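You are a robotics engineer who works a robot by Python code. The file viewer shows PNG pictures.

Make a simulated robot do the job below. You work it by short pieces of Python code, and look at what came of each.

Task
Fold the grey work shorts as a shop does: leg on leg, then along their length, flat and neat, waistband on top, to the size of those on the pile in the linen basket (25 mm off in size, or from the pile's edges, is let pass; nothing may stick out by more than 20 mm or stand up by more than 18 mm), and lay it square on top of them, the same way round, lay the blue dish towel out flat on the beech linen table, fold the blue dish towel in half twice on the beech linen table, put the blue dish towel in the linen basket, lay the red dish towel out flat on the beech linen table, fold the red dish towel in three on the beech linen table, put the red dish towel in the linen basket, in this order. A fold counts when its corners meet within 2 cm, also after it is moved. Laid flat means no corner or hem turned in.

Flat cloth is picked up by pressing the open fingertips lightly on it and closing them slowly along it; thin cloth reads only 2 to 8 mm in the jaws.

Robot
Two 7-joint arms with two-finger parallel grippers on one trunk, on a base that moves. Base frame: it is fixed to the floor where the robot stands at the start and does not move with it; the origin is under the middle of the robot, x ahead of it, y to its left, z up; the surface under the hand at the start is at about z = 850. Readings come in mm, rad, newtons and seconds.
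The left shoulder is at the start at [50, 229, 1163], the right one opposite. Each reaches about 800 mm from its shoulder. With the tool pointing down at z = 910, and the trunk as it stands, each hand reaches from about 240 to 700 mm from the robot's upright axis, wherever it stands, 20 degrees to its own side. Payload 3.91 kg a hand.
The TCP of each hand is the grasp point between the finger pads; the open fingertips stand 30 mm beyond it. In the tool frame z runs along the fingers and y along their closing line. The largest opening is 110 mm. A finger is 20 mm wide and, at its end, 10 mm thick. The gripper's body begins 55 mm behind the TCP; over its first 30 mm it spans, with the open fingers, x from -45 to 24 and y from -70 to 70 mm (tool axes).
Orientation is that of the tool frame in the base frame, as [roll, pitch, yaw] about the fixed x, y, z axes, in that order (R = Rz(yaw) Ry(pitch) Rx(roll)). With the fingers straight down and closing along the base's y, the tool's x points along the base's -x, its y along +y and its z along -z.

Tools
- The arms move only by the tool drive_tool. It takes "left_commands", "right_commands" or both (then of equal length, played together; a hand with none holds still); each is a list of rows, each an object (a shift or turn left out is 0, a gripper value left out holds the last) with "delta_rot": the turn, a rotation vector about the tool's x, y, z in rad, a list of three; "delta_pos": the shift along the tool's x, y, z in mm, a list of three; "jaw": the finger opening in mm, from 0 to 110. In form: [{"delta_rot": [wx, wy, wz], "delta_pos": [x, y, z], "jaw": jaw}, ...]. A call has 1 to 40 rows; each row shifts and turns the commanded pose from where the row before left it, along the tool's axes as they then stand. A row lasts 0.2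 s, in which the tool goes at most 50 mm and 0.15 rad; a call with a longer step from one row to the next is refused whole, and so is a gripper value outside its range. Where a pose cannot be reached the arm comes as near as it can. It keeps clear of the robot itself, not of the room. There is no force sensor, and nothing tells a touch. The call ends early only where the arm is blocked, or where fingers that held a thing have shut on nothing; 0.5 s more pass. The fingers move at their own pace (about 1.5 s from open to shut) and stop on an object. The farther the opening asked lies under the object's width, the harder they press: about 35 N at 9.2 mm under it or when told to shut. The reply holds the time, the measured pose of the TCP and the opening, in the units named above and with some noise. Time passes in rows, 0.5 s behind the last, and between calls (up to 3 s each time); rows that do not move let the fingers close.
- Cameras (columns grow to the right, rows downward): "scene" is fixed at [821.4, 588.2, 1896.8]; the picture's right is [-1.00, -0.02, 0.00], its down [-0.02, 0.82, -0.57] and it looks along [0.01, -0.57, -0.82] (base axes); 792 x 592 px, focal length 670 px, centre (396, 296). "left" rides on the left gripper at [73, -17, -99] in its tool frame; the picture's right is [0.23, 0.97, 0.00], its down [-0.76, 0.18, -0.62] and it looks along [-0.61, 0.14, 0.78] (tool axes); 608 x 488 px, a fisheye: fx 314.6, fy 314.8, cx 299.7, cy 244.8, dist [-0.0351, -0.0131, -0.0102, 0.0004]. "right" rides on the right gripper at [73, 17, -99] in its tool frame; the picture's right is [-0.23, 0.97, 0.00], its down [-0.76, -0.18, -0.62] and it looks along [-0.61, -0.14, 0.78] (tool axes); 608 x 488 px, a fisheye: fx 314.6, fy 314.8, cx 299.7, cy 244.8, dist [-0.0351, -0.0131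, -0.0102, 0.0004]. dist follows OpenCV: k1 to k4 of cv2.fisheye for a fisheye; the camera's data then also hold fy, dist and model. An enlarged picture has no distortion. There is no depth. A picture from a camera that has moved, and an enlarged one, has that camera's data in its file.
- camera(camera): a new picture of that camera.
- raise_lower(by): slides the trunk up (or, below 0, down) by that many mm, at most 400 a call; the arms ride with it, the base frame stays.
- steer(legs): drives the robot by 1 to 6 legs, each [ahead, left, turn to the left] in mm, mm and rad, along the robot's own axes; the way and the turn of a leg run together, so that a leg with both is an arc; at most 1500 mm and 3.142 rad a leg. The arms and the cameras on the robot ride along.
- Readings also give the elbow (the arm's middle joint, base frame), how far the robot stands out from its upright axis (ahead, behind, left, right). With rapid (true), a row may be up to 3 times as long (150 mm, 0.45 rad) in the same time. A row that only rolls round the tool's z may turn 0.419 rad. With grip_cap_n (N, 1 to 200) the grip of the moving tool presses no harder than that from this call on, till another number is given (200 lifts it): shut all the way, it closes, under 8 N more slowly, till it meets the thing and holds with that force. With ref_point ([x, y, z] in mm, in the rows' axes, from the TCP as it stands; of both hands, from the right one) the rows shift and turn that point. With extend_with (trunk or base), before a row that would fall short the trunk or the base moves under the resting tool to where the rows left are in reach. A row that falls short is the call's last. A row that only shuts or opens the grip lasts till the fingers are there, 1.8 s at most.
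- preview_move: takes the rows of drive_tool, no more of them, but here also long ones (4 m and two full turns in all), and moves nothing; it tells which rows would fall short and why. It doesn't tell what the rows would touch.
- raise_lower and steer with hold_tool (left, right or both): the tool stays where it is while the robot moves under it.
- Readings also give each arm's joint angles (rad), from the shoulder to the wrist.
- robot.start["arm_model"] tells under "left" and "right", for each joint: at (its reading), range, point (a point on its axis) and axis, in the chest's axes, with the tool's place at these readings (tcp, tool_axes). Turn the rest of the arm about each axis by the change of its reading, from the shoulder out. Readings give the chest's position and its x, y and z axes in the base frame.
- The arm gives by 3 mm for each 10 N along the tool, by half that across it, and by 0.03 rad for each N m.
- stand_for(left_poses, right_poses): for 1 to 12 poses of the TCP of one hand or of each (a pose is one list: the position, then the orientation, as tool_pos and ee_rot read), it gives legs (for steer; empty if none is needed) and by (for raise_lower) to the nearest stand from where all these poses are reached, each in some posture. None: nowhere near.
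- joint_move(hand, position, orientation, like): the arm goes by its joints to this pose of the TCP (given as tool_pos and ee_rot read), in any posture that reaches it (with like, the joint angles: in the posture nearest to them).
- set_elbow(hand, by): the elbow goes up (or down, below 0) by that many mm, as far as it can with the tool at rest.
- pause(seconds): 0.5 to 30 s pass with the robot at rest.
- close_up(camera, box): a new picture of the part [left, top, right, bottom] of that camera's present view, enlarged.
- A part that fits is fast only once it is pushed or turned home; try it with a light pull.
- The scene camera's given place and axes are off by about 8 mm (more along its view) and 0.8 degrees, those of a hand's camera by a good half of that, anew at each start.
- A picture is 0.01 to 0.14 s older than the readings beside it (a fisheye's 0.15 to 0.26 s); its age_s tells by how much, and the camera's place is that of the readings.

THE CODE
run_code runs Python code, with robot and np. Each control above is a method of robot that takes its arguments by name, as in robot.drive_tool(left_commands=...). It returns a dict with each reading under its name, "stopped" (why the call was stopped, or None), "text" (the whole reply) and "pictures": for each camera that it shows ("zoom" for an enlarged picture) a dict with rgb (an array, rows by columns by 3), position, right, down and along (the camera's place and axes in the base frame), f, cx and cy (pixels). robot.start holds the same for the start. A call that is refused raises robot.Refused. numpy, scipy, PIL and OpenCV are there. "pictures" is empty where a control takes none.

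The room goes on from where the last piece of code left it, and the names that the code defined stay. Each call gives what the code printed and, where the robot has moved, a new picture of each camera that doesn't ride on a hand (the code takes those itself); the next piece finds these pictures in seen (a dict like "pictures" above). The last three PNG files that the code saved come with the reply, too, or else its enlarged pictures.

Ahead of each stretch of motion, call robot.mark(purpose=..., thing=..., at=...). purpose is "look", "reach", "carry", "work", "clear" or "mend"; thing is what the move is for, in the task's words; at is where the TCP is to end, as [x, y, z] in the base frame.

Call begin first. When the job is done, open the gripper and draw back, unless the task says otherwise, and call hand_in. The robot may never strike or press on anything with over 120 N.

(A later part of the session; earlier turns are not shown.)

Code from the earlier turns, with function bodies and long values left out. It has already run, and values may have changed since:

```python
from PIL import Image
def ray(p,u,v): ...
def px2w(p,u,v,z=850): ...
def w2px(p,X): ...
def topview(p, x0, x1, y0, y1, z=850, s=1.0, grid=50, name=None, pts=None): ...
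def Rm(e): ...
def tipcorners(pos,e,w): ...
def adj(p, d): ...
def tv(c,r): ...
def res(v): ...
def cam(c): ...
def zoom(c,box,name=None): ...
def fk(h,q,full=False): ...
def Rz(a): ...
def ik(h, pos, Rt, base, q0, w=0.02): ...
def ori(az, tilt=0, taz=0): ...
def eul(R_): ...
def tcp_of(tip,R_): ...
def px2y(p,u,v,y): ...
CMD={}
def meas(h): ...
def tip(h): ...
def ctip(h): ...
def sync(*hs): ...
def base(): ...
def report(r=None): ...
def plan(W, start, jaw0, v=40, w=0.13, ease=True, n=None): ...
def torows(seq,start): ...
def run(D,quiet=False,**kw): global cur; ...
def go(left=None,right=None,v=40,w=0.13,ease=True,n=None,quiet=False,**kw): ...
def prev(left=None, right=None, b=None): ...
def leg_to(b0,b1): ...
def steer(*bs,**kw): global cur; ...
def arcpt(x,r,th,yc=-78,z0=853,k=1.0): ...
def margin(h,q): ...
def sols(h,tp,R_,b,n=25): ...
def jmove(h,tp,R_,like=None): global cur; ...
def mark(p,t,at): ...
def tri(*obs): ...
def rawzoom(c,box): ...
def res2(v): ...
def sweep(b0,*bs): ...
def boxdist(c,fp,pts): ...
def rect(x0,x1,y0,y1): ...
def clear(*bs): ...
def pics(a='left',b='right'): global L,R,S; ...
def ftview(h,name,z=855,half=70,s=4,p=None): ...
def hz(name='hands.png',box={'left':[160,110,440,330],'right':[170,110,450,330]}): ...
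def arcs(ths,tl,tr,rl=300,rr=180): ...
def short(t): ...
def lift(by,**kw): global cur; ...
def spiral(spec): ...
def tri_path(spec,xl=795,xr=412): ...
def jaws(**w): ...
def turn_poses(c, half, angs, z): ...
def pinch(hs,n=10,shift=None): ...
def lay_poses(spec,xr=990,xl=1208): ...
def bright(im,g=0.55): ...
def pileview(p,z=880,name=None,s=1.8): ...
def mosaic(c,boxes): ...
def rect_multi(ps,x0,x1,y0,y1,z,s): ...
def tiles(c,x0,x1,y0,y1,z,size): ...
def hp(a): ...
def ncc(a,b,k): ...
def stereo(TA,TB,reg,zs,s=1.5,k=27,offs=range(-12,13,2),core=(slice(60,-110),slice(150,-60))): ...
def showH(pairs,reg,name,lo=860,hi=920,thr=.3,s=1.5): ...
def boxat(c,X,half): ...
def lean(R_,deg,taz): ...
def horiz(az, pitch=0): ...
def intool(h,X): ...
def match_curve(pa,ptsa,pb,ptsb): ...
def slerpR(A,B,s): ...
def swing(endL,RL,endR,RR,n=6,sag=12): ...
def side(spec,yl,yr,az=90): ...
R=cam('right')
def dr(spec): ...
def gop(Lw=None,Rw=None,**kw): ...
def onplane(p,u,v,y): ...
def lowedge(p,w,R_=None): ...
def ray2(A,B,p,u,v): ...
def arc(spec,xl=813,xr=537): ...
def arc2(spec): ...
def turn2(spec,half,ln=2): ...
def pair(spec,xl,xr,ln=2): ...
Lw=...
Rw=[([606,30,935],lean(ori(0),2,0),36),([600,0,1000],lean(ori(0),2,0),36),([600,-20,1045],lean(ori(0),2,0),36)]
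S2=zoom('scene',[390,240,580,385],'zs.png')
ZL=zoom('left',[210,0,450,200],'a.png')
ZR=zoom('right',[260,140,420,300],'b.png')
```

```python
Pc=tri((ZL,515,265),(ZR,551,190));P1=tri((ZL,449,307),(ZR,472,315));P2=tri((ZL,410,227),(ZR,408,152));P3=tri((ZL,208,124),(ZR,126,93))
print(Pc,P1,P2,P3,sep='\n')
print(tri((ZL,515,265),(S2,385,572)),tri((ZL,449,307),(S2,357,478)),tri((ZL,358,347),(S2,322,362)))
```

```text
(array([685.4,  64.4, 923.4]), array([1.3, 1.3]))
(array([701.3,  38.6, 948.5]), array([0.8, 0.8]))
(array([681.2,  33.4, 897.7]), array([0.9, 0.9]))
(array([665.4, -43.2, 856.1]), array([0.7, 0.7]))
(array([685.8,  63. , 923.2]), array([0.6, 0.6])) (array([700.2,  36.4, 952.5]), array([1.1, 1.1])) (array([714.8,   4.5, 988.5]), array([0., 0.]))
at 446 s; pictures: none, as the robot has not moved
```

```python
def frame(e,f):
    f=np.array(f,float);f/=np.linalg.norm(f); e=np.array(e,float); e-=e@f*f; e/=np.linalg.norm(e)
    return np.c_[-e,np.cross(f,-e),f]
e0=np.array([.36,-.65,.67]);f0=np.array([-.1,-.76,-.64]); A=Rz(65)
RG=frame(A@e0,A@f0); G=np.array([760,-10,1015.])+A@(np.array([685.5,64,923])+24*e0-np.array([777,-25,1015.]))
print(G,RG[:,2])
Lw=[([770,-15,1016],ori(33),0),([760,-10,1016],ori(65),0)]
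Rw=[([585,-10,1025],slerpR(CMD['right'][1],RG,.5),34),(G-75*RG[:,2],RG,32)]
print(short(prev(None,Rw+[(G+18*RG[:,2],RG,32)])))
gop(Lw,Rw,v=25,w=0.11)
pics(); S2=zoom('scene',[390,240,580,385],'zs.png')
```

```text
[658.459 -54.076 939.08 ] [ 0.647 -0.412 -0.641]
every row is in reach
left tip [ 759.3  -10.7 1015.3] err [-0.7 -0.7 -0.7] rot 0.4 w 4.1 q [1.653, 0.269, -1.461, 1.197, -1.548, 1.728, 0.506]
right tip [610.1 -23.7 986.4] err [ 0.2 -0.5 -0.8] rot 0.4 w 33.4 q [1.129, 0.789, -1.089, 1.752, -1.698, 0.911, 2.501]
base [ 695.5  534.6  -90.4 1162.6] t 449.1 stopped None
at 449 s; pictures: scene, hands.png, zs.png
```

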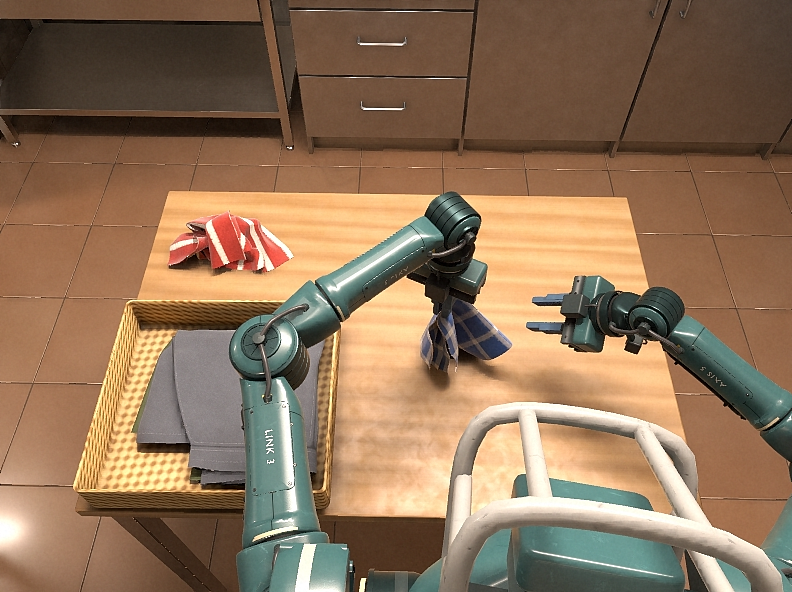

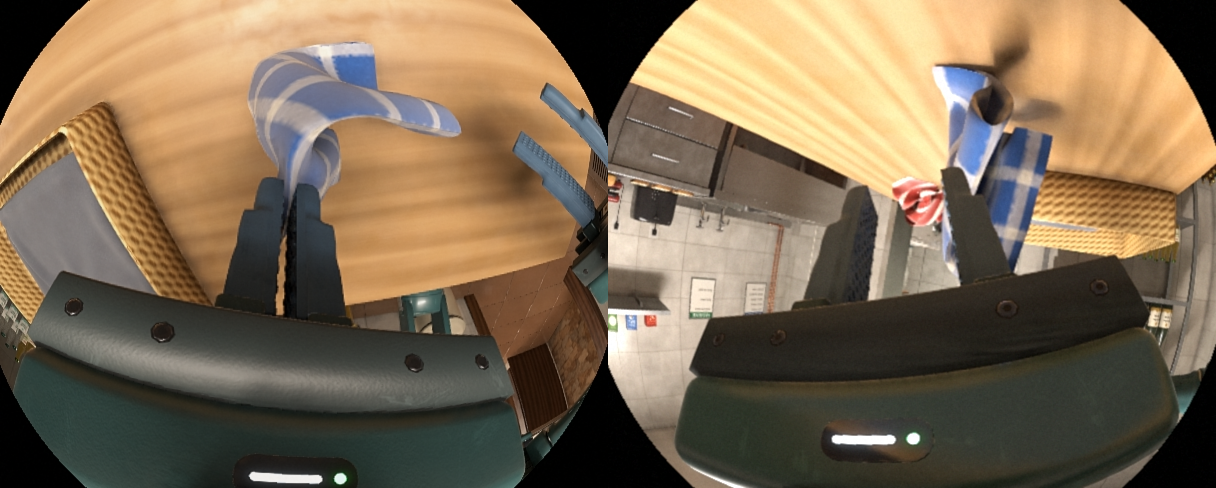

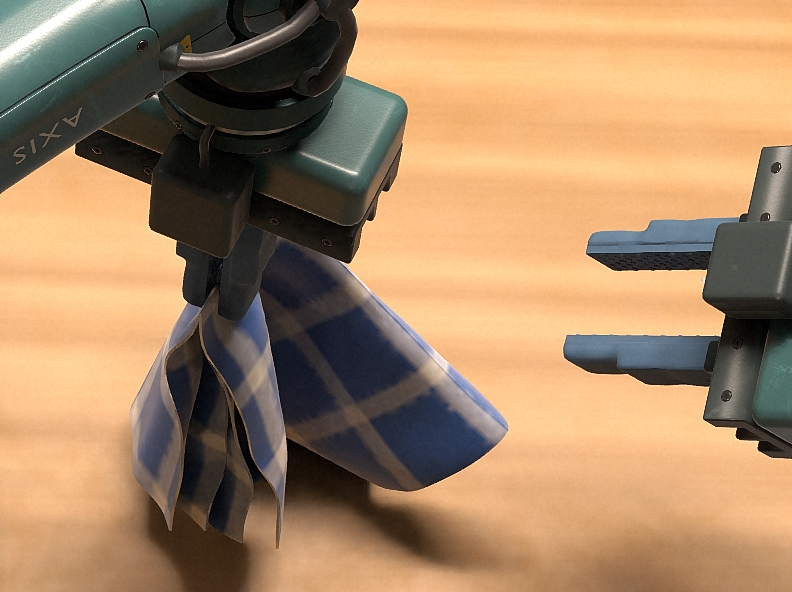

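```python
ZL=zoom('left',[280,20,480,200],'a.png'); ZR=zoom('right',[300,40,460,200],'b.png')
```

```text
at 449 s; pictures: a.png, b.png
```

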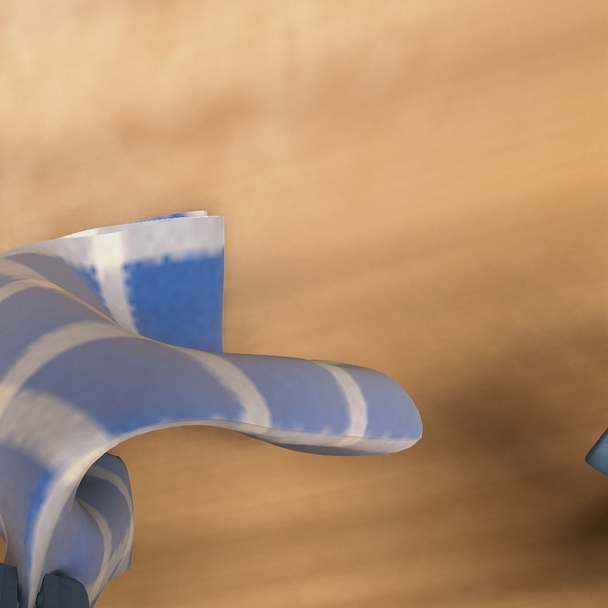

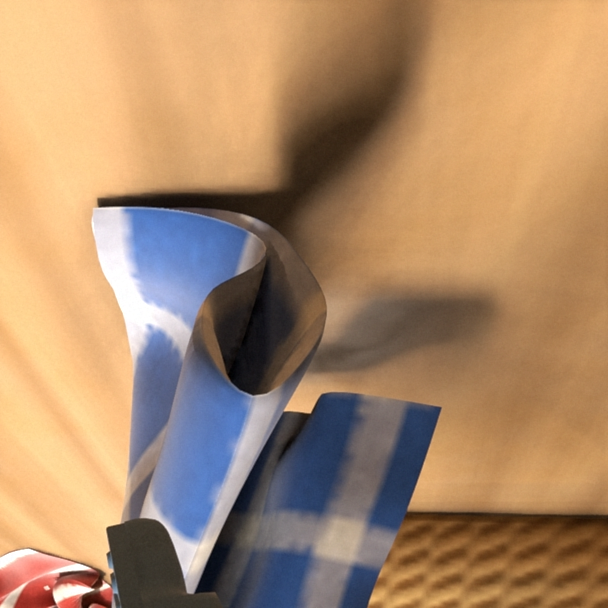

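```python
Pc=tri((ZL,421,436),(ZR,252,393),(S2,507,430));P1=tri((ZL,355,439),(S2,440,362),(ZR,195,545));P2=tri((ZL,262,425),(S2,345,272))
print(Pc,P1,P2,tri((ZR,322,310),(S2,440,484)),tri((ZR,265,240),(S2,375,483)),tri((ZR,93,210),(ZL,224,216)),sep='\n')
```

```text
(array([635. ,   3.3, 935.7]), array([2.8, 3. , 1.1]))
(array([664.8, -11.1, 960.3]), array([1.6, 2.9, 3.5]))
(array([702.5, -33.9, 996.7]), array([2., 2.]))
(array([658.6,  13. , 906.8]), array([0.7, 0.7]))
(array([681.3,  -7.2, 872.7]), array([0.4, 0.4]))
(array([678.8, -60.3, 859. ]), array([3.4, 3.4]))
at 449 s; pictures: none, as the robot has not moved
```

```python
e=np.array([.69,-.38,.62]);f=np.array([.6,-.14,-.79]); RG=frame(e,f); G=np.array([635,3.,936])+25*e
gop(None,[(G-30*RG[:,2],RG,40),(G+19*RG[:,2],RG,40)],v=16)
ZL=zoom('left',[300,30,520,230],'a.png'); ZR=zoom('right',[190,80,410,280],'b.png')
```

```text
left tip [ 759.5  -10.7 1015.3] err [-0.5 -0.7 -0.7] rot 0.4 w 4.1 q [1.653, 0.271, -1.461, 1.197, -1.548, 1.728, 0.504]
right tip [664.   -9.3 935.9] err [ 0.4 -0.1 -0.7] rot 0.3 w 38.9 q [1.189, 0.546, -1.169, 1.503, -1.588, 1.148, 2.829]
base [ 695.6  534.6  -90.4 1162.6] t 451.5 stopped None
at 452 s; pictures: scene, a.png, b.png
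```

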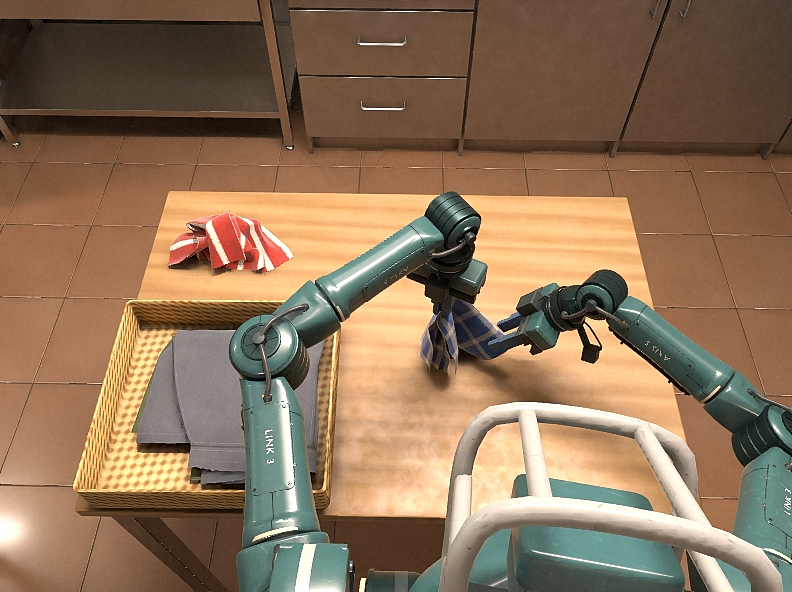

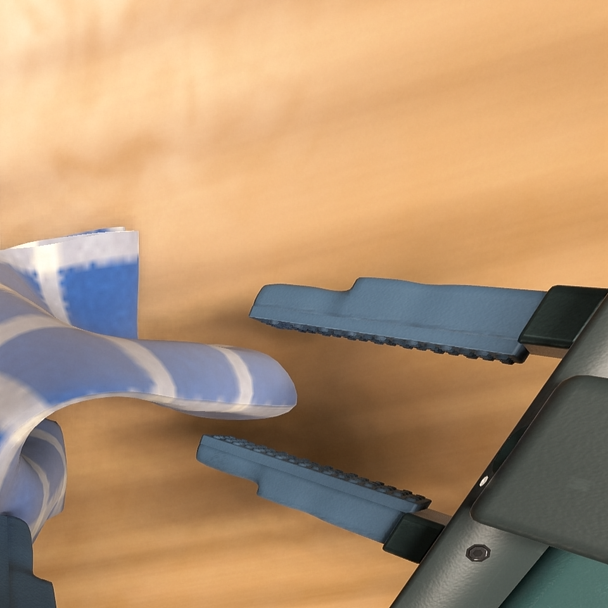

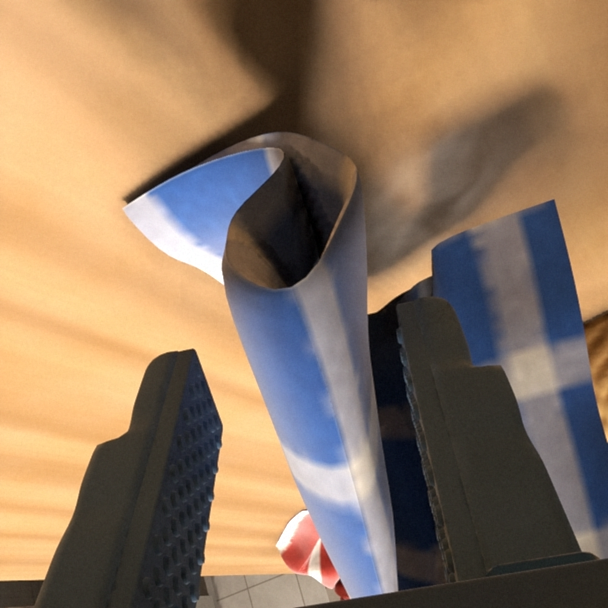

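```python
jaws(right=0); report()
mark('carry','blue dish towel',[695,0,1090])
RL3=lean(ori(0),3,180); RR3=lean(ori(0),3,0)
Lw=[([763,-8,1030],slerpR(CMD['left'][1],RL3,.35),0),([768,-4,1048],slerpR(CMD['left'][1],RL3,.7),0),([773,0,1062],RL3,0)]
Rw=[([642,-6,975],slerpR(RG,RR3,.3),0),([624,-3,1022],slerpR(RG,RR3,.65),0),([618,0,1062],RR3,0)]
gop(Lw,Rw,v=22,w=0.11)
pics(); S2=zoom('scene',[390,240,580,385],'zs.png')
```

```text
left tip [ 759.5  -10.7 1015.3] err [-0.5 -0.7 -0.7] rot 0.4 w 4.1 q [1.653, 0.271, -1.461, 1.197, -1.548, 1.728, 0.504]
right tip [663.1  -9.3 935.9] err [-0.5 -0.2 -0.7] rot 0.4 w 4.6 q [1.187, 0.548, -1.169, 1.503, -1.587, 1.15, 2.826]
base [ 695.5  534.6  -90.4 1162.6] t 452.5 stopped None
left tip [ 772.2   -0.6 1061.8] err [-0.8 -0.6 -0.2] rot 0.4 w 3.9 q [1.698, 0.333, -1.386, 1.253, -1.497, 1.784, -0.618]
right tip [ 617.6   -0.6 1061.2] err [-0.4 -0.6 -0.8] rot 0.4 w 4.6 q [1.674, 0.314, -1.346, 1.232, -1.525, 1.808, 2.506]
base [ 695.6  534.8  -90.4 1164.1] t 455.5 stopped None
at 456 s; pictures: scene, hands.png, zs.png
```

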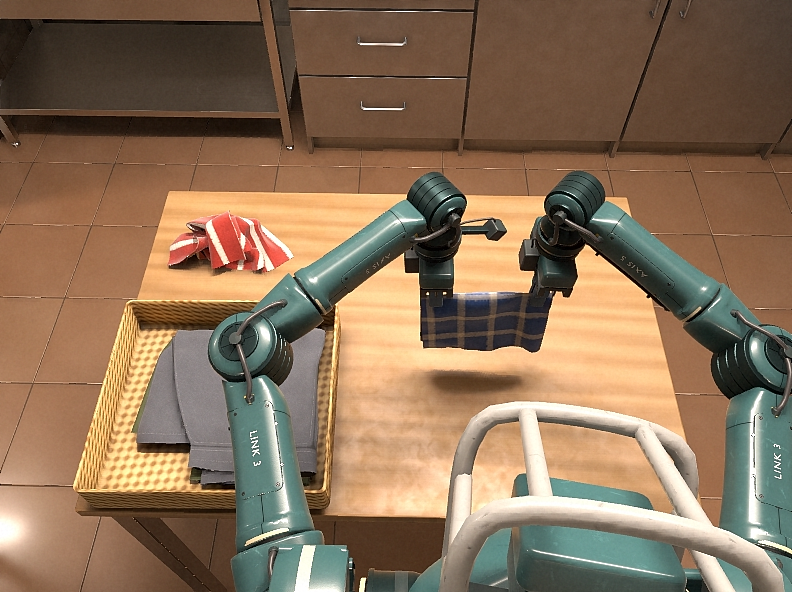

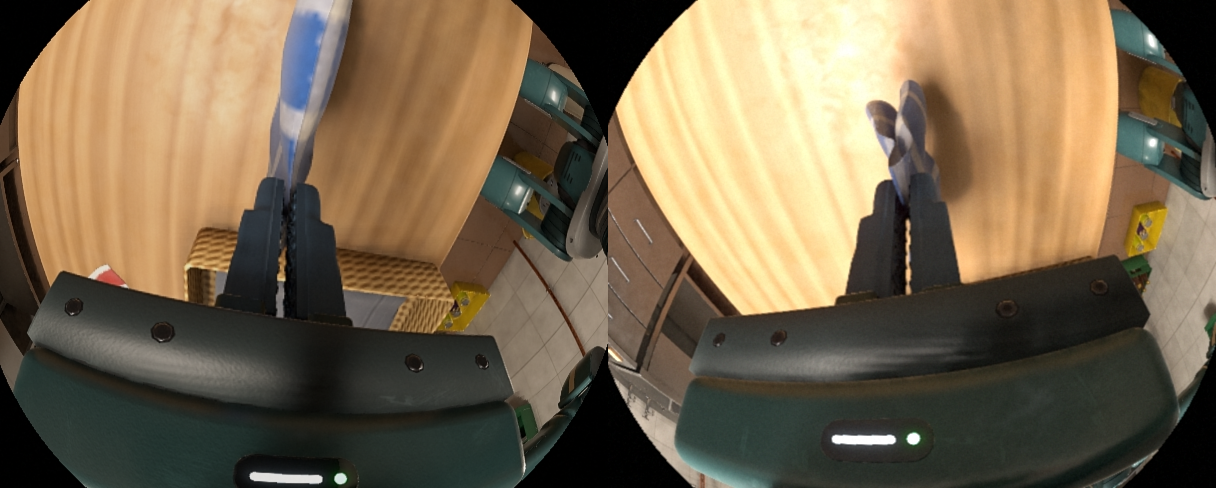

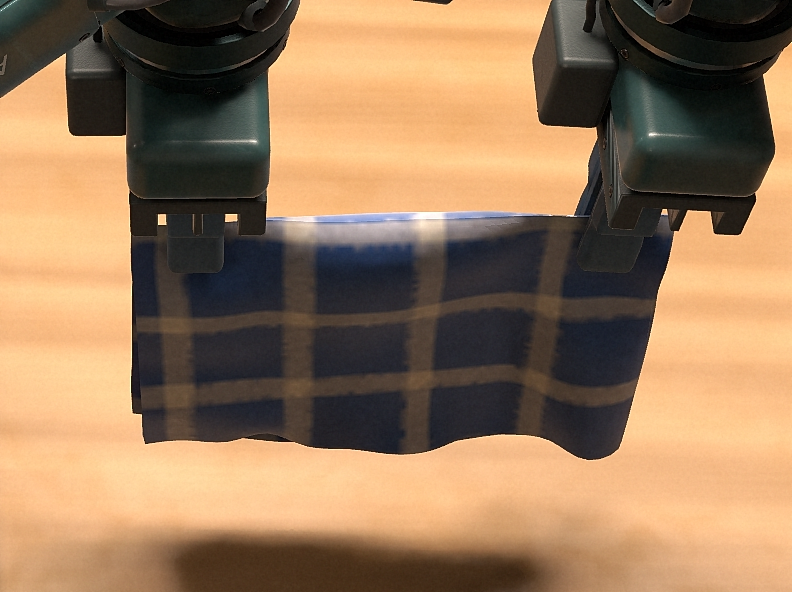

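```python
BX=1106
def pairc(spec,xc,hf=77.8,ln=3,j=0):
    return pair([(y,z,t,j) for y,z,t in spec],xc+hf,xc-hf,ln)
specC=[(-15,1075,-35),(-42,1035,-64)]
specD=[(-38,1010,-65),(-5,988,-62),(32,957,-55),(66,926,-47),(88,909,-42)]
for b_ in([1105,590,-90.4],[1110,560,-90.4],[1110,620,-90.4]):
    Lw,Rw=pairc([(50,1100,-5)]+specC+specD,BX); print(b_,short(prev(Lw,Rw,b=b_)))
print(clear((695,535,-90.4),(1105,590,-90.4)))
```

```text
[1105, 590, -90.4] every row is in reach
[1110, 560, -90.4] right hand would fall short: row 5 (row 5: joint 5, 7 at its end (1 is at the shoulder); short by 40.0 mm and 0.035 rad
[1110, 620, -90.4] every row is in reach
[119, 156, 169]
at 456 s; pictures: scene
```

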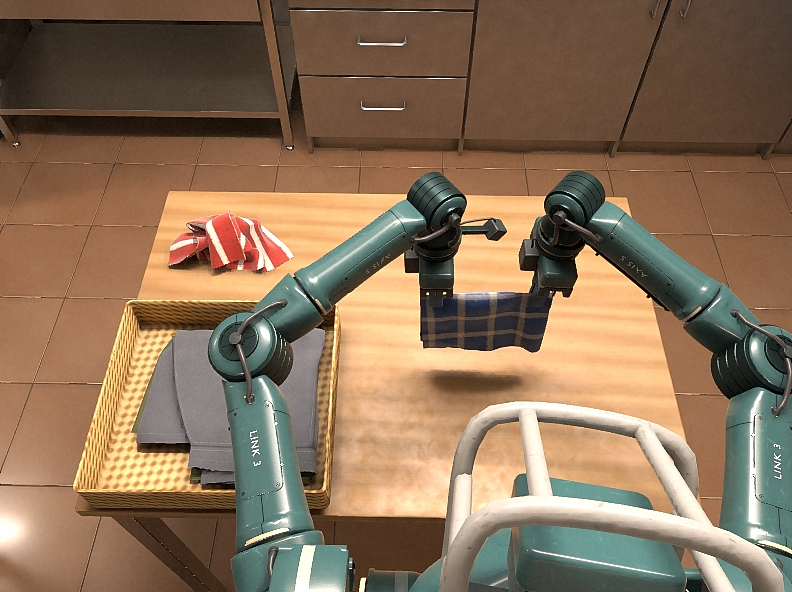

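```python
mark('carry','blue dish towel',[1106,108,931])
Lw,Rw=pairc([(-35,1108,-22)],695.5)
gop(Lw,Rw,v=25)
steer((1106,605,-90.4))
S=cam('scene'); Image.fromarray(S['rgb']).save('scene.png')
```

```text
left tip [ 772.4  -35.3 1108.2] err [-0.9 -0.3  0.2] rot 0.6 w 3.9 q [1.777, 0.41, -1.395, 1.456, -1.724, 1.62, -0.538]
right tip [ 617.5  -35.6 1107.6] err [-0.2 -0.6 -0.4] rot 0.2 w 4.4 q [1.747, 0.396, -1.351, 1.443, -1.749, 1.634, 2.583]
base [ 695.6  534.7  -90.4 1164.1] t 457.9 stopped None
left tip [1178.4   33.8 1108.4] err [0. 0. 0.] rot 0.0 w 3.9 q [1.777, 0.41, -1.395, 1.456, -1.724, 1.621, -0.538]
right tip [1023.1   34.6 1107.7] err [0. 0. 0.] rot 0.0 w 4.4 q [1.745, 0.396, -1.351, 1.443, -1.747, 1.634, 2.581]
base [1105.9  604.2  -90.8 1164.2] t 462.4 stopped None
[600.0, 300.0, 400.0, 400.0]
at 463 s; pictures: scene, scene.png
```

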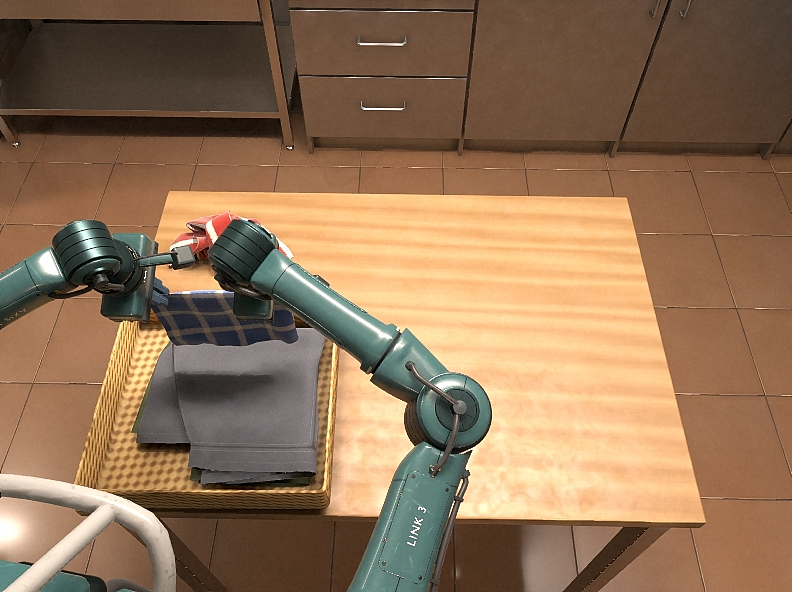

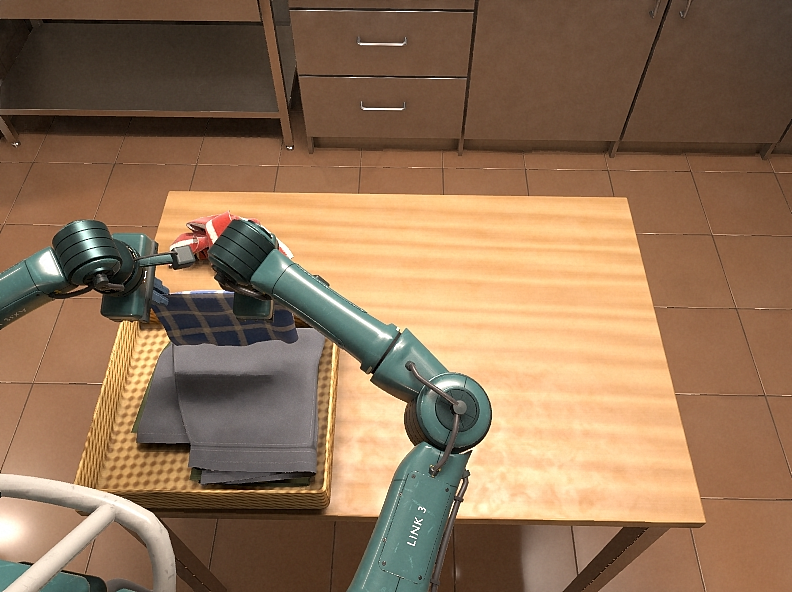

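```python
Lw,Rw=pairc([(5,1085,-45),(-20,1040,-64)],BX-3)
gop(Lw,Rw,v=22,w=0.12)
pics(); S2=zoom('scene',[110,250,370,445],'zs.png')
```

```text
left tip [1180.1  -19.6 1040. ] err [-0.7  0.4 -0. ] rot 0.2 w 3.9 q [1.548, 0.552, -1.632, 1.845, -2.724, 1.253, -0.056]
right tip [1024.9  -20.4 1039.3] err [-0.3 -0.4 -0.7] rot 0.3 w 4.4 q [1.475, 0.534, -1.546, 1.824, -2.745, 1.25, 3.009]
base [1105.9  604.1  -90.8 1164.3] t 464.6 stopped None
at 465 s; pictures: scene, hands.png, zs.png
```

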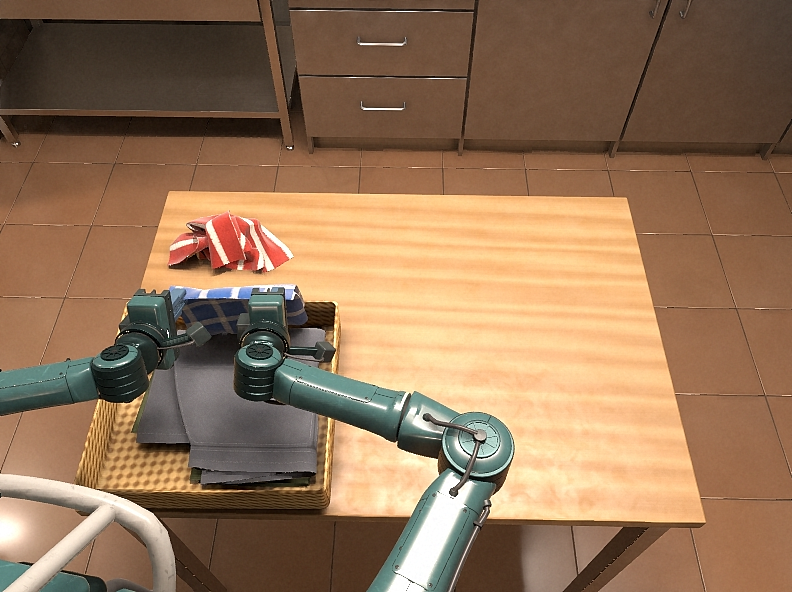

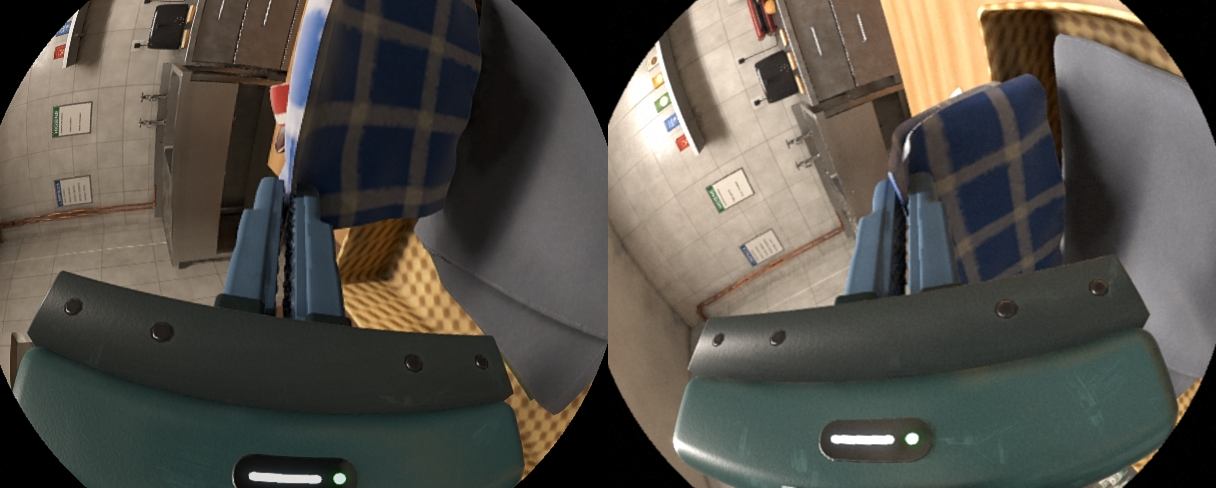

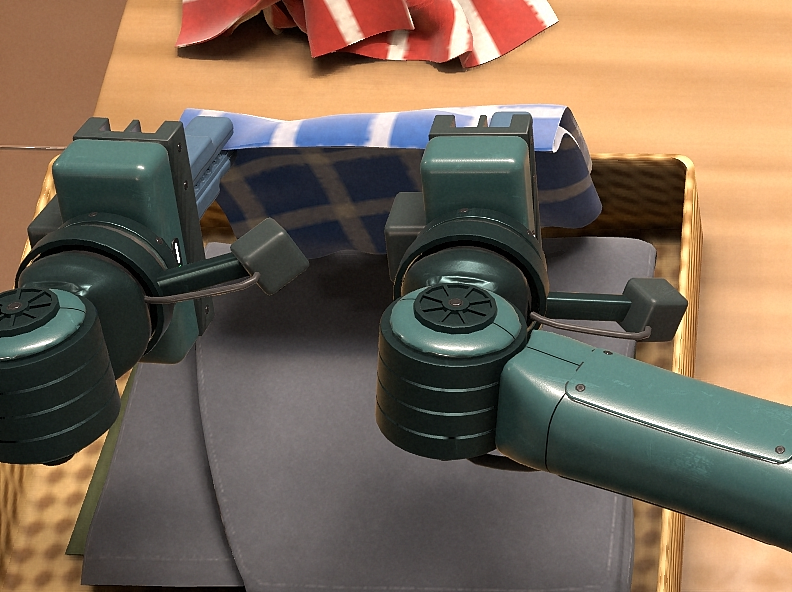

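```python
Lw,Rw=pairc([(-4,1013,-65),(28,991,-62),(62,960,-55),(93,929,-47),(113,911,-42)],BX-3)
gop(Lw,Rw,v=17,w=0.11)
pics(); S2=zoom('scene',[130,290,350,455],'zs.png')
```

```text
left tip [1180.3  113.   910.8] err [-0.5 -0.  -0.2] rot 0.1 w 3.9 q [1.384, 0.599, -1.693, 2.107, -2.56, 1.417, 0.058]
right tip [1024.8  113.2  911.6] err [-0.4  0.2  0.6] rot 0.1 w 4.4 q [1.159, 0.588, -1.45, 2.096, -2.642, 1.496, 3.009]
base [1105.8  604.2  -90.8 1165.2] t 468.0 stopped None
at 468 s; pictures: scene, hands.png, zs.png
```

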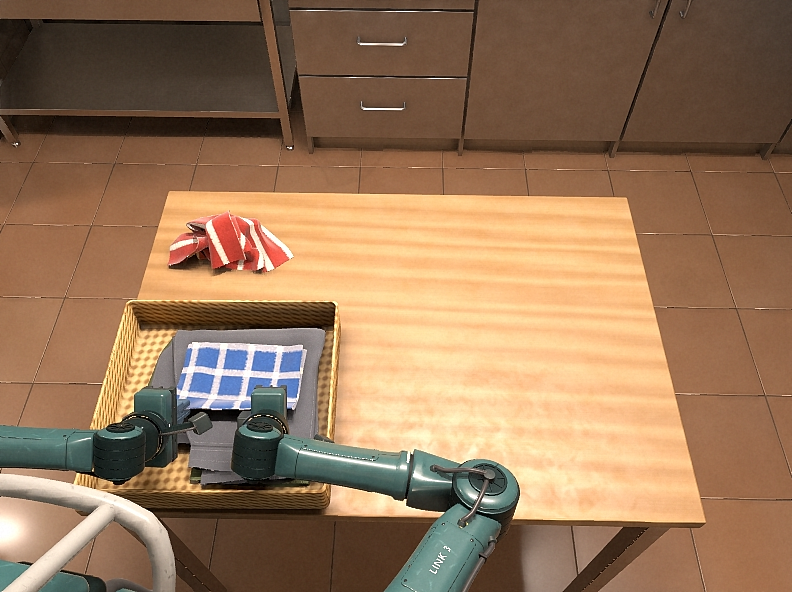

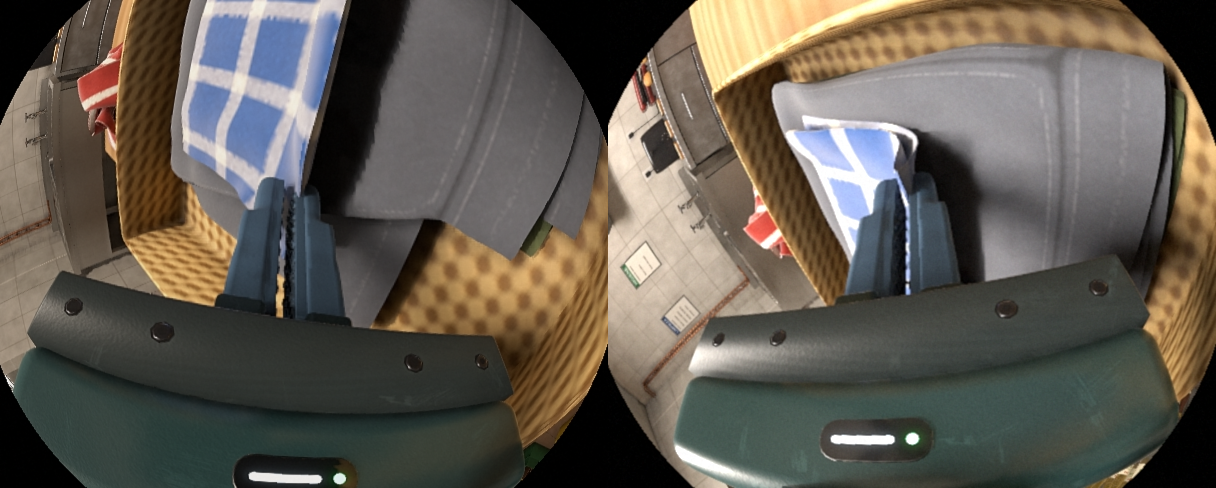

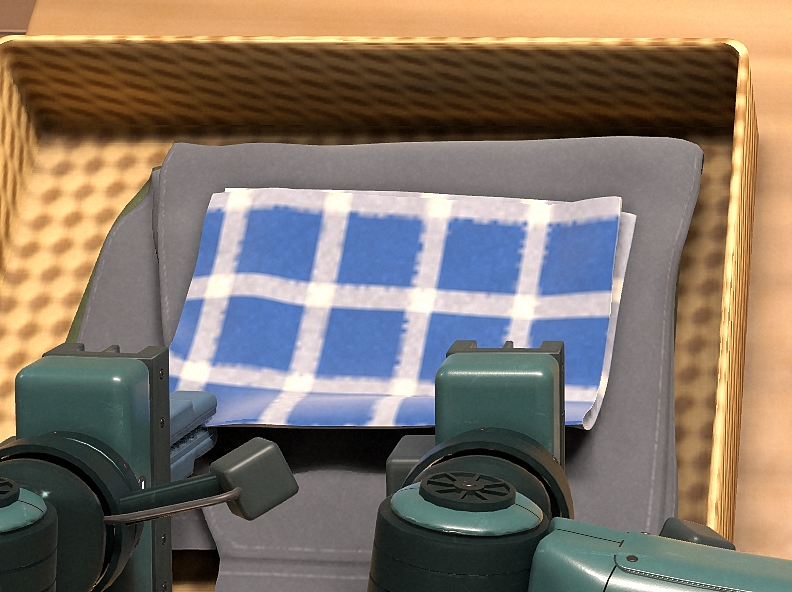

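```python
mark('clear','blue dish towel',[1103,150,1020])
Lw,Rw=pairc([(114,906,-42)],BX-3,j=15)
gop(Lw,Rw,n=2,ease=False,quiet=True); jaws(left=16,right=16)
Lw,Rw=pairc([(136,928,-42),(140,985,-28)],BX-3,hf=79,j=24)
gop(Lw,Rw,v=22)
pics(); S2=zoom('scene',[130,290,350,455],'zs.png')
```

```text
left tip [1181.2  140.1  985.2] err [-0.8  0.1  0.2] rot 0.3 w 23.7 q [1.536, 0.607, -1.485, 2.101, -2.047, 1.546, -0.091]
right tip [1023.7  140.3  984.5] err [-0.3  0.3 -0.5] rot 0.2 w 23.2 q [1.267, 0.539, -1.196, 2.084, -2.185, 1.742, 2.897]
base [1105.8  604.1  -90.8 1165. ] t 471.2 stopped None
at 471 s; pictures: scene, hands.png, zs.png
```

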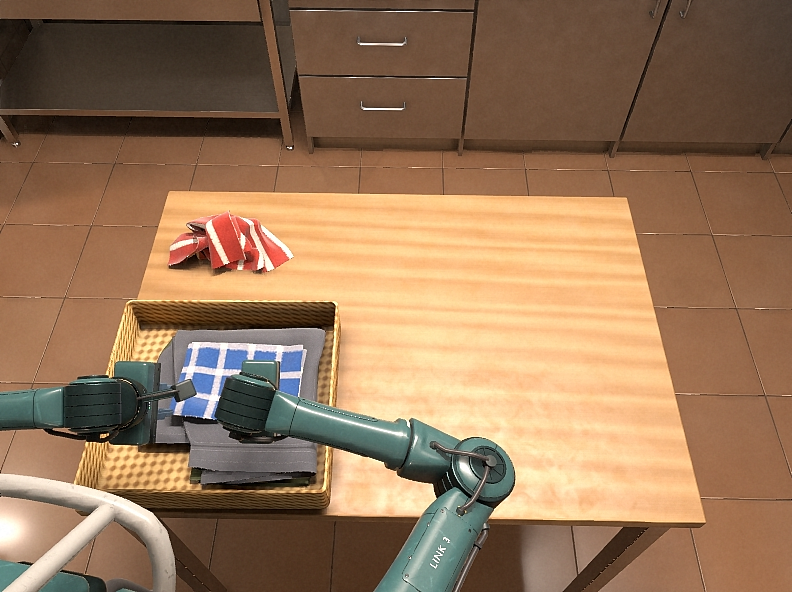

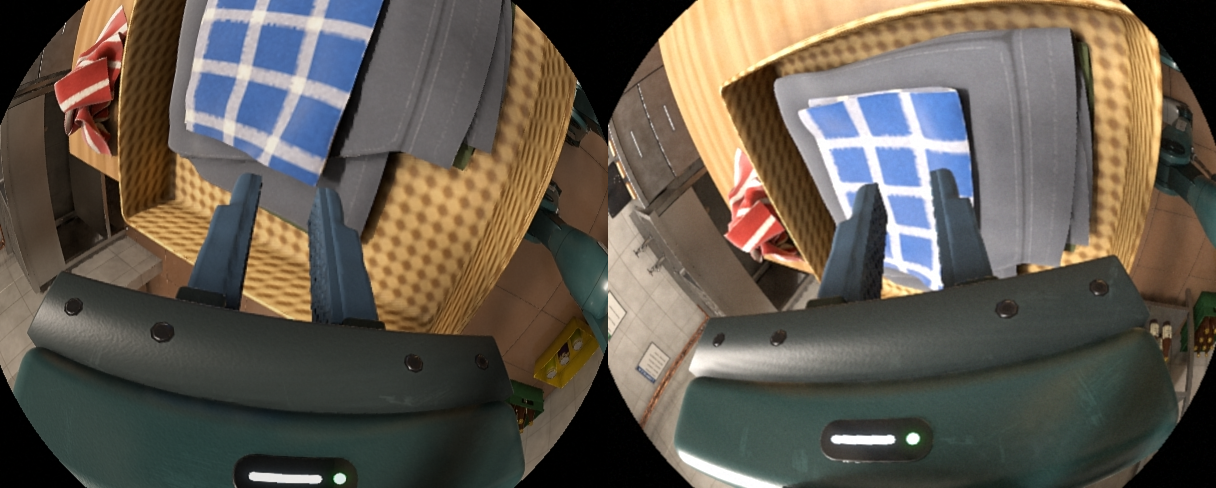

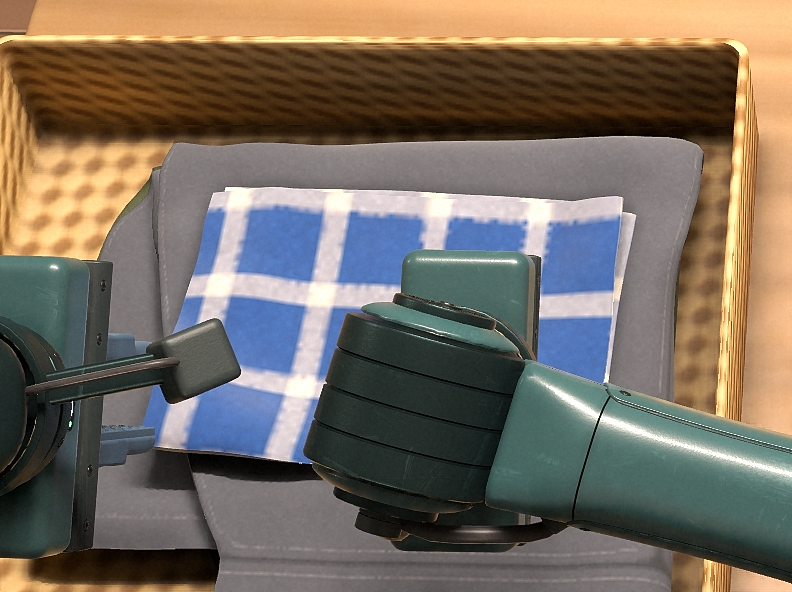

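```python
RS=zoom('scene',[160,190,300,290],'zs.png'); a=zoom('left',[40,0,150,170],'a.png'); b=zoom('right',[90,140,210,280],'b.png'); RLz=a; RRz=b
```

```text
at 471 s; pictures: zs.png, a.png, b.png
```

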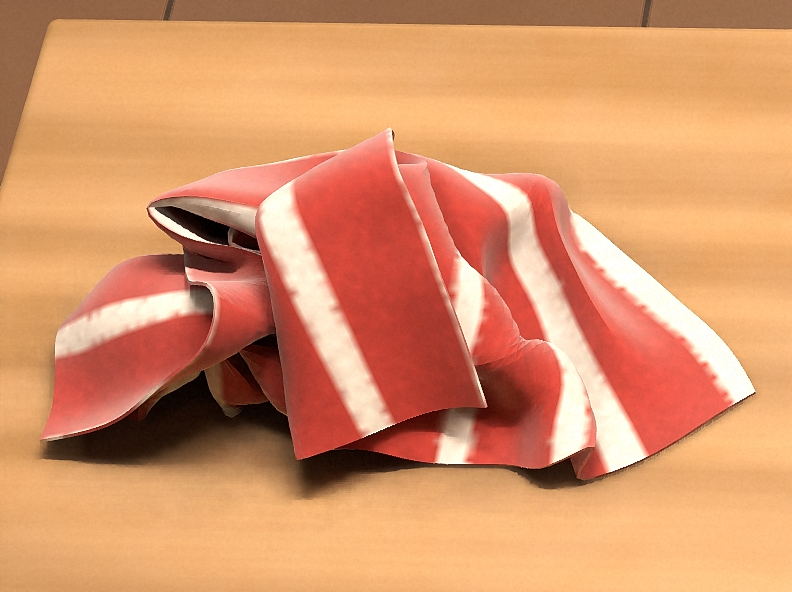

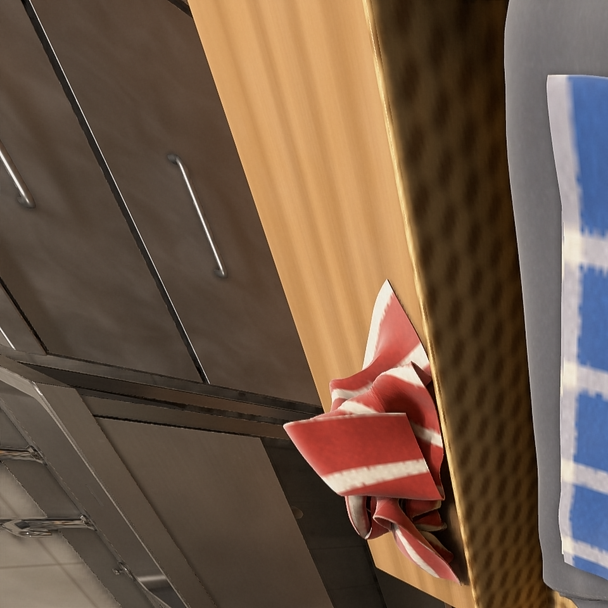

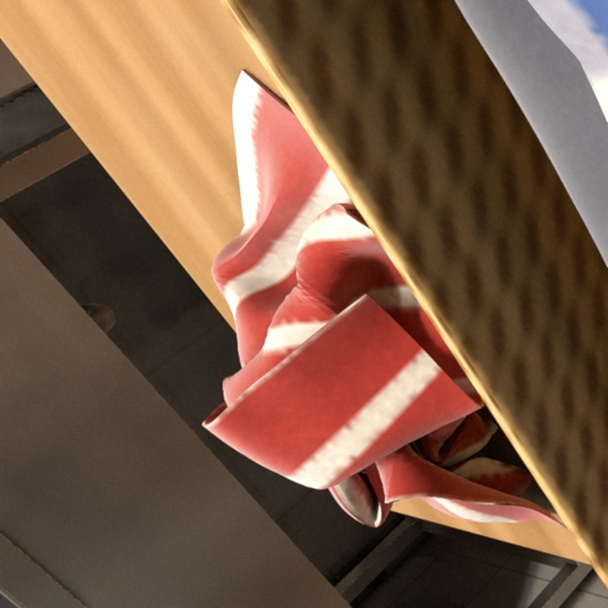

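```python
Bc=tri((RS,485,406),(RLz,405,413),(RRz,365,294)); Bt=tri((RS,390,129),(RLz,284,426),(RRz,204,425)); Bh=tri((RS,297,459),(RLz,443,498),(RRz,483,403)); Bs=tri((RS,377,431),(RLz,425,466),(RRz,430,360)); Bs2=tri((RS,275,197),(RLz,335,484),(RRz,312,483))
Ac=tri((RS,755,392),(RLz,388,279),(RRz,244,70))
for q in(Bc,Bt,Bh,Bs,Bs2,Ac): print(q)
```

```text
(array([1132.2, -216.3,  880.2]), array([6.1, 1.2, 5.3]))
(array([1164.4, -286.6,  941.2]), array([7.2, 0.7, 7.5]))
(array([1194.4, -195.5,  874.1]), array([6.1, 1. , 5.6]))
(array([1168.9, -206.8,  877.6]), array([6.5, 2.3, 4.9]))
(array([1202.2, -261.6,  931. ]), array([8.5, 1.9, 9.3]))
(array([1045.5, -246.1,  854.3]), array([6.2, 0.8, 5.8]))
at 471 s; pictures: none, as the robot has not moved
```

```python
for b_ in([880,400,-90.4],[860,400,-85],[900,405,-88]):
  for ln in(0,5,10):
    RA=lean(ori(86),ln,-90)
    print(b_,ln,short(prev([([1085,-150,1000],lean(ori(86),15,-90)),([1085,-249,900],RA),([1085,-249,850],RA)],None,b=b_)))
mark('reach','red dish towel',[1085,-246,882])
gop([([1190,60,1005],lean(ori(60),22,-90),40),([1195,0,1000],lean(ori(115),16,-90),48)],[([1000,140,1040],lean(ori(0),20,-90),24),([960,150,1080],lean(ori(10),20,-90),24)],v=35,w=0.145)
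L=cam('left'); Image.fromarray(L['rgb']).save('b.png'); bx=boxat('left',[1200,-18,897],45); print(bx)
```

```text
[880, 400, -90.4] 0 every row is in reach
[880, 400, -90.4] 5 every row is in reach
[880, 400, -90.4] 10 every row is in reach
[860, 400, -85] 0 left hand would fall short: row 2, 3 (row 2: the arm is stretched; short by 9.0 mm and 0.017 rad
[860, 400, -85] 5 every row is in reach
[860, 400, -85] 10 every row is in reach
[900, 405, -88] 0 left hand would fall short: row 2, 3 (row 2: the arm is stretched; short by 5.0 mm and 0.0 rad
[900, 405, -88] 5 every row is in reach
[900, 405, -88] 10 every row is in reach
left tip [1194.4   -0.3  999. ] err [-0.6 -0.3 -1. ] rot 0.2 w 47.4 q [1.473, 0.337, -1.248, 1.283, -1.967, 1.649, 1.321]
right tip [ 960.   149.6 1079.1] err [ 0.  -0.4 -0.9] rot 0.2 w 23.2 q [1.681, 0.702, -1.283, 1.995, -1.682, 1.763, 2.639]
base [1106.   604.1  -90.8 1162.9] t 474.9 stopped None
[np.float64(230.7755398392693), np.float64(104.38724235295643), np.float64(320.7755398392693), np.float64(171.88724235295643)]
at 475 s; pictures: scene, b.png
```

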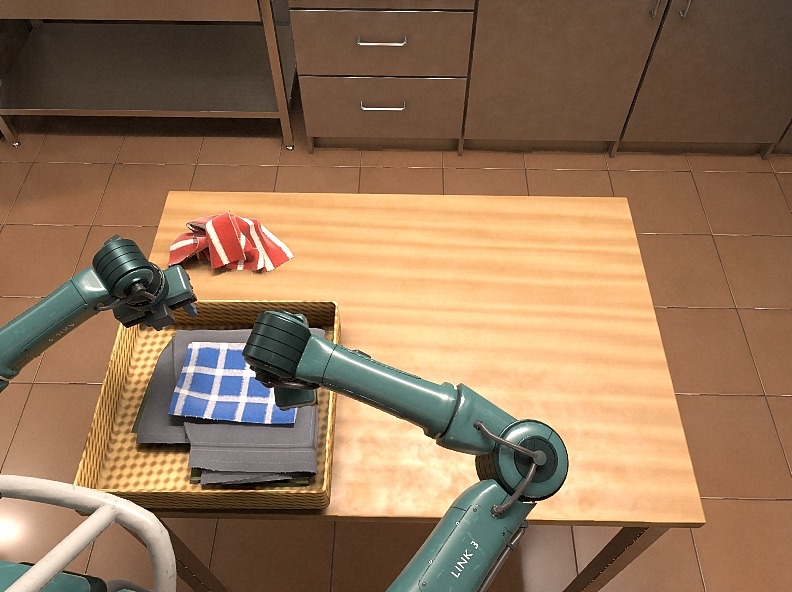

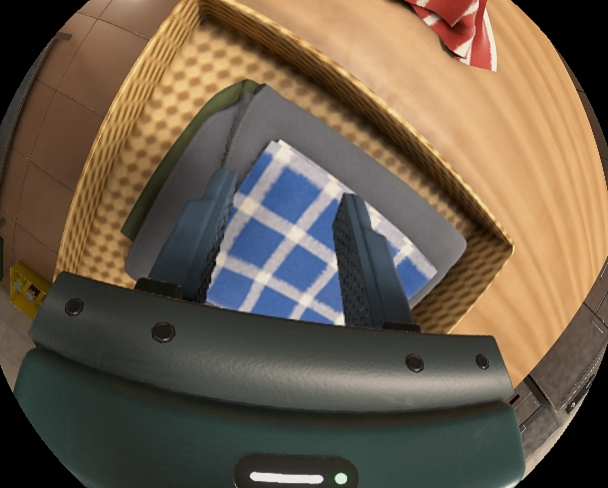

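```python
import inspect
z=zoom('left',[230,104,321,172],'a.png')
S=cam('scene')
from PIL import Image
Image.fromarray(S['rgb']).save('b.png')
report()
```

```text
left tip [1194.4   -0.3  999. ] err [-0.6 -0.3 -1. ] rot 0.2 w 47.4 q [1.473, 0.337, -1.248, 1.283, -1.967, 1.649, 1.321]
right tip [ 960.   149.6 1079.1] err [ 0.  -0.4 -0.9] rot 0.2 w 23.2 q [1.681, 0.702, -1.283, 1.995, -1.682, 1.763, 2.639]
base [1106.   604.1  -90.8 1162.9] t 474.9 stopped None
at 475 s; pictures: a.png, b.png
```

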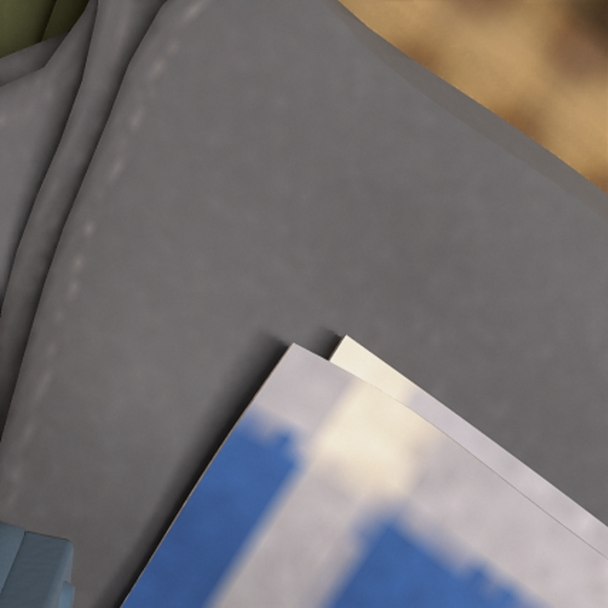

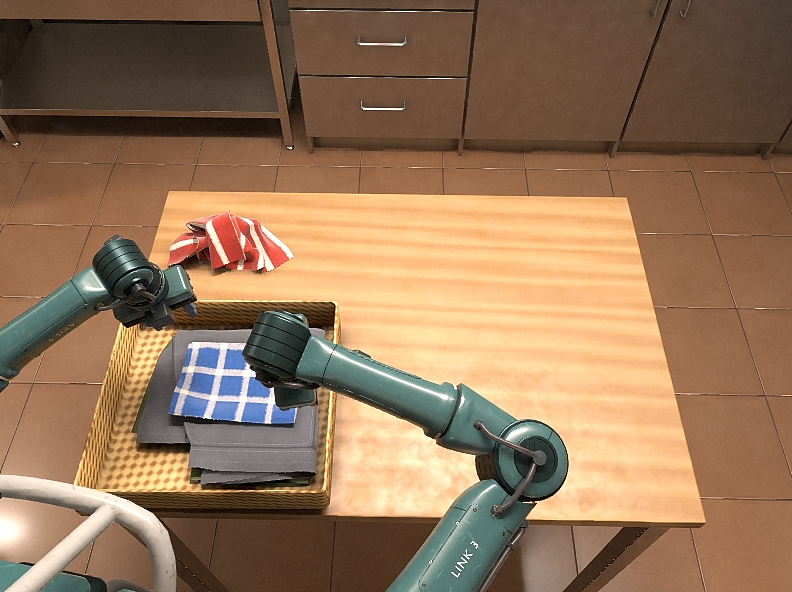

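```python
zs=zoom('scene',[160,190,305,298],'a.png')
L,R,S=pics()
print(w2px(L,[1150,-280,860]),w2px(R,[1150,-280,860]))
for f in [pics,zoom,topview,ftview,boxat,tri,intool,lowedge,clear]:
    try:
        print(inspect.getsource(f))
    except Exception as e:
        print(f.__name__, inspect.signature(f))
```

```text
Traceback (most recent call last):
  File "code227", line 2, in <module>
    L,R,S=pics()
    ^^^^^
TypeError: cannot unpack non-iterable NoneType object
at 475 s; pictures: a.png, hands.png
```

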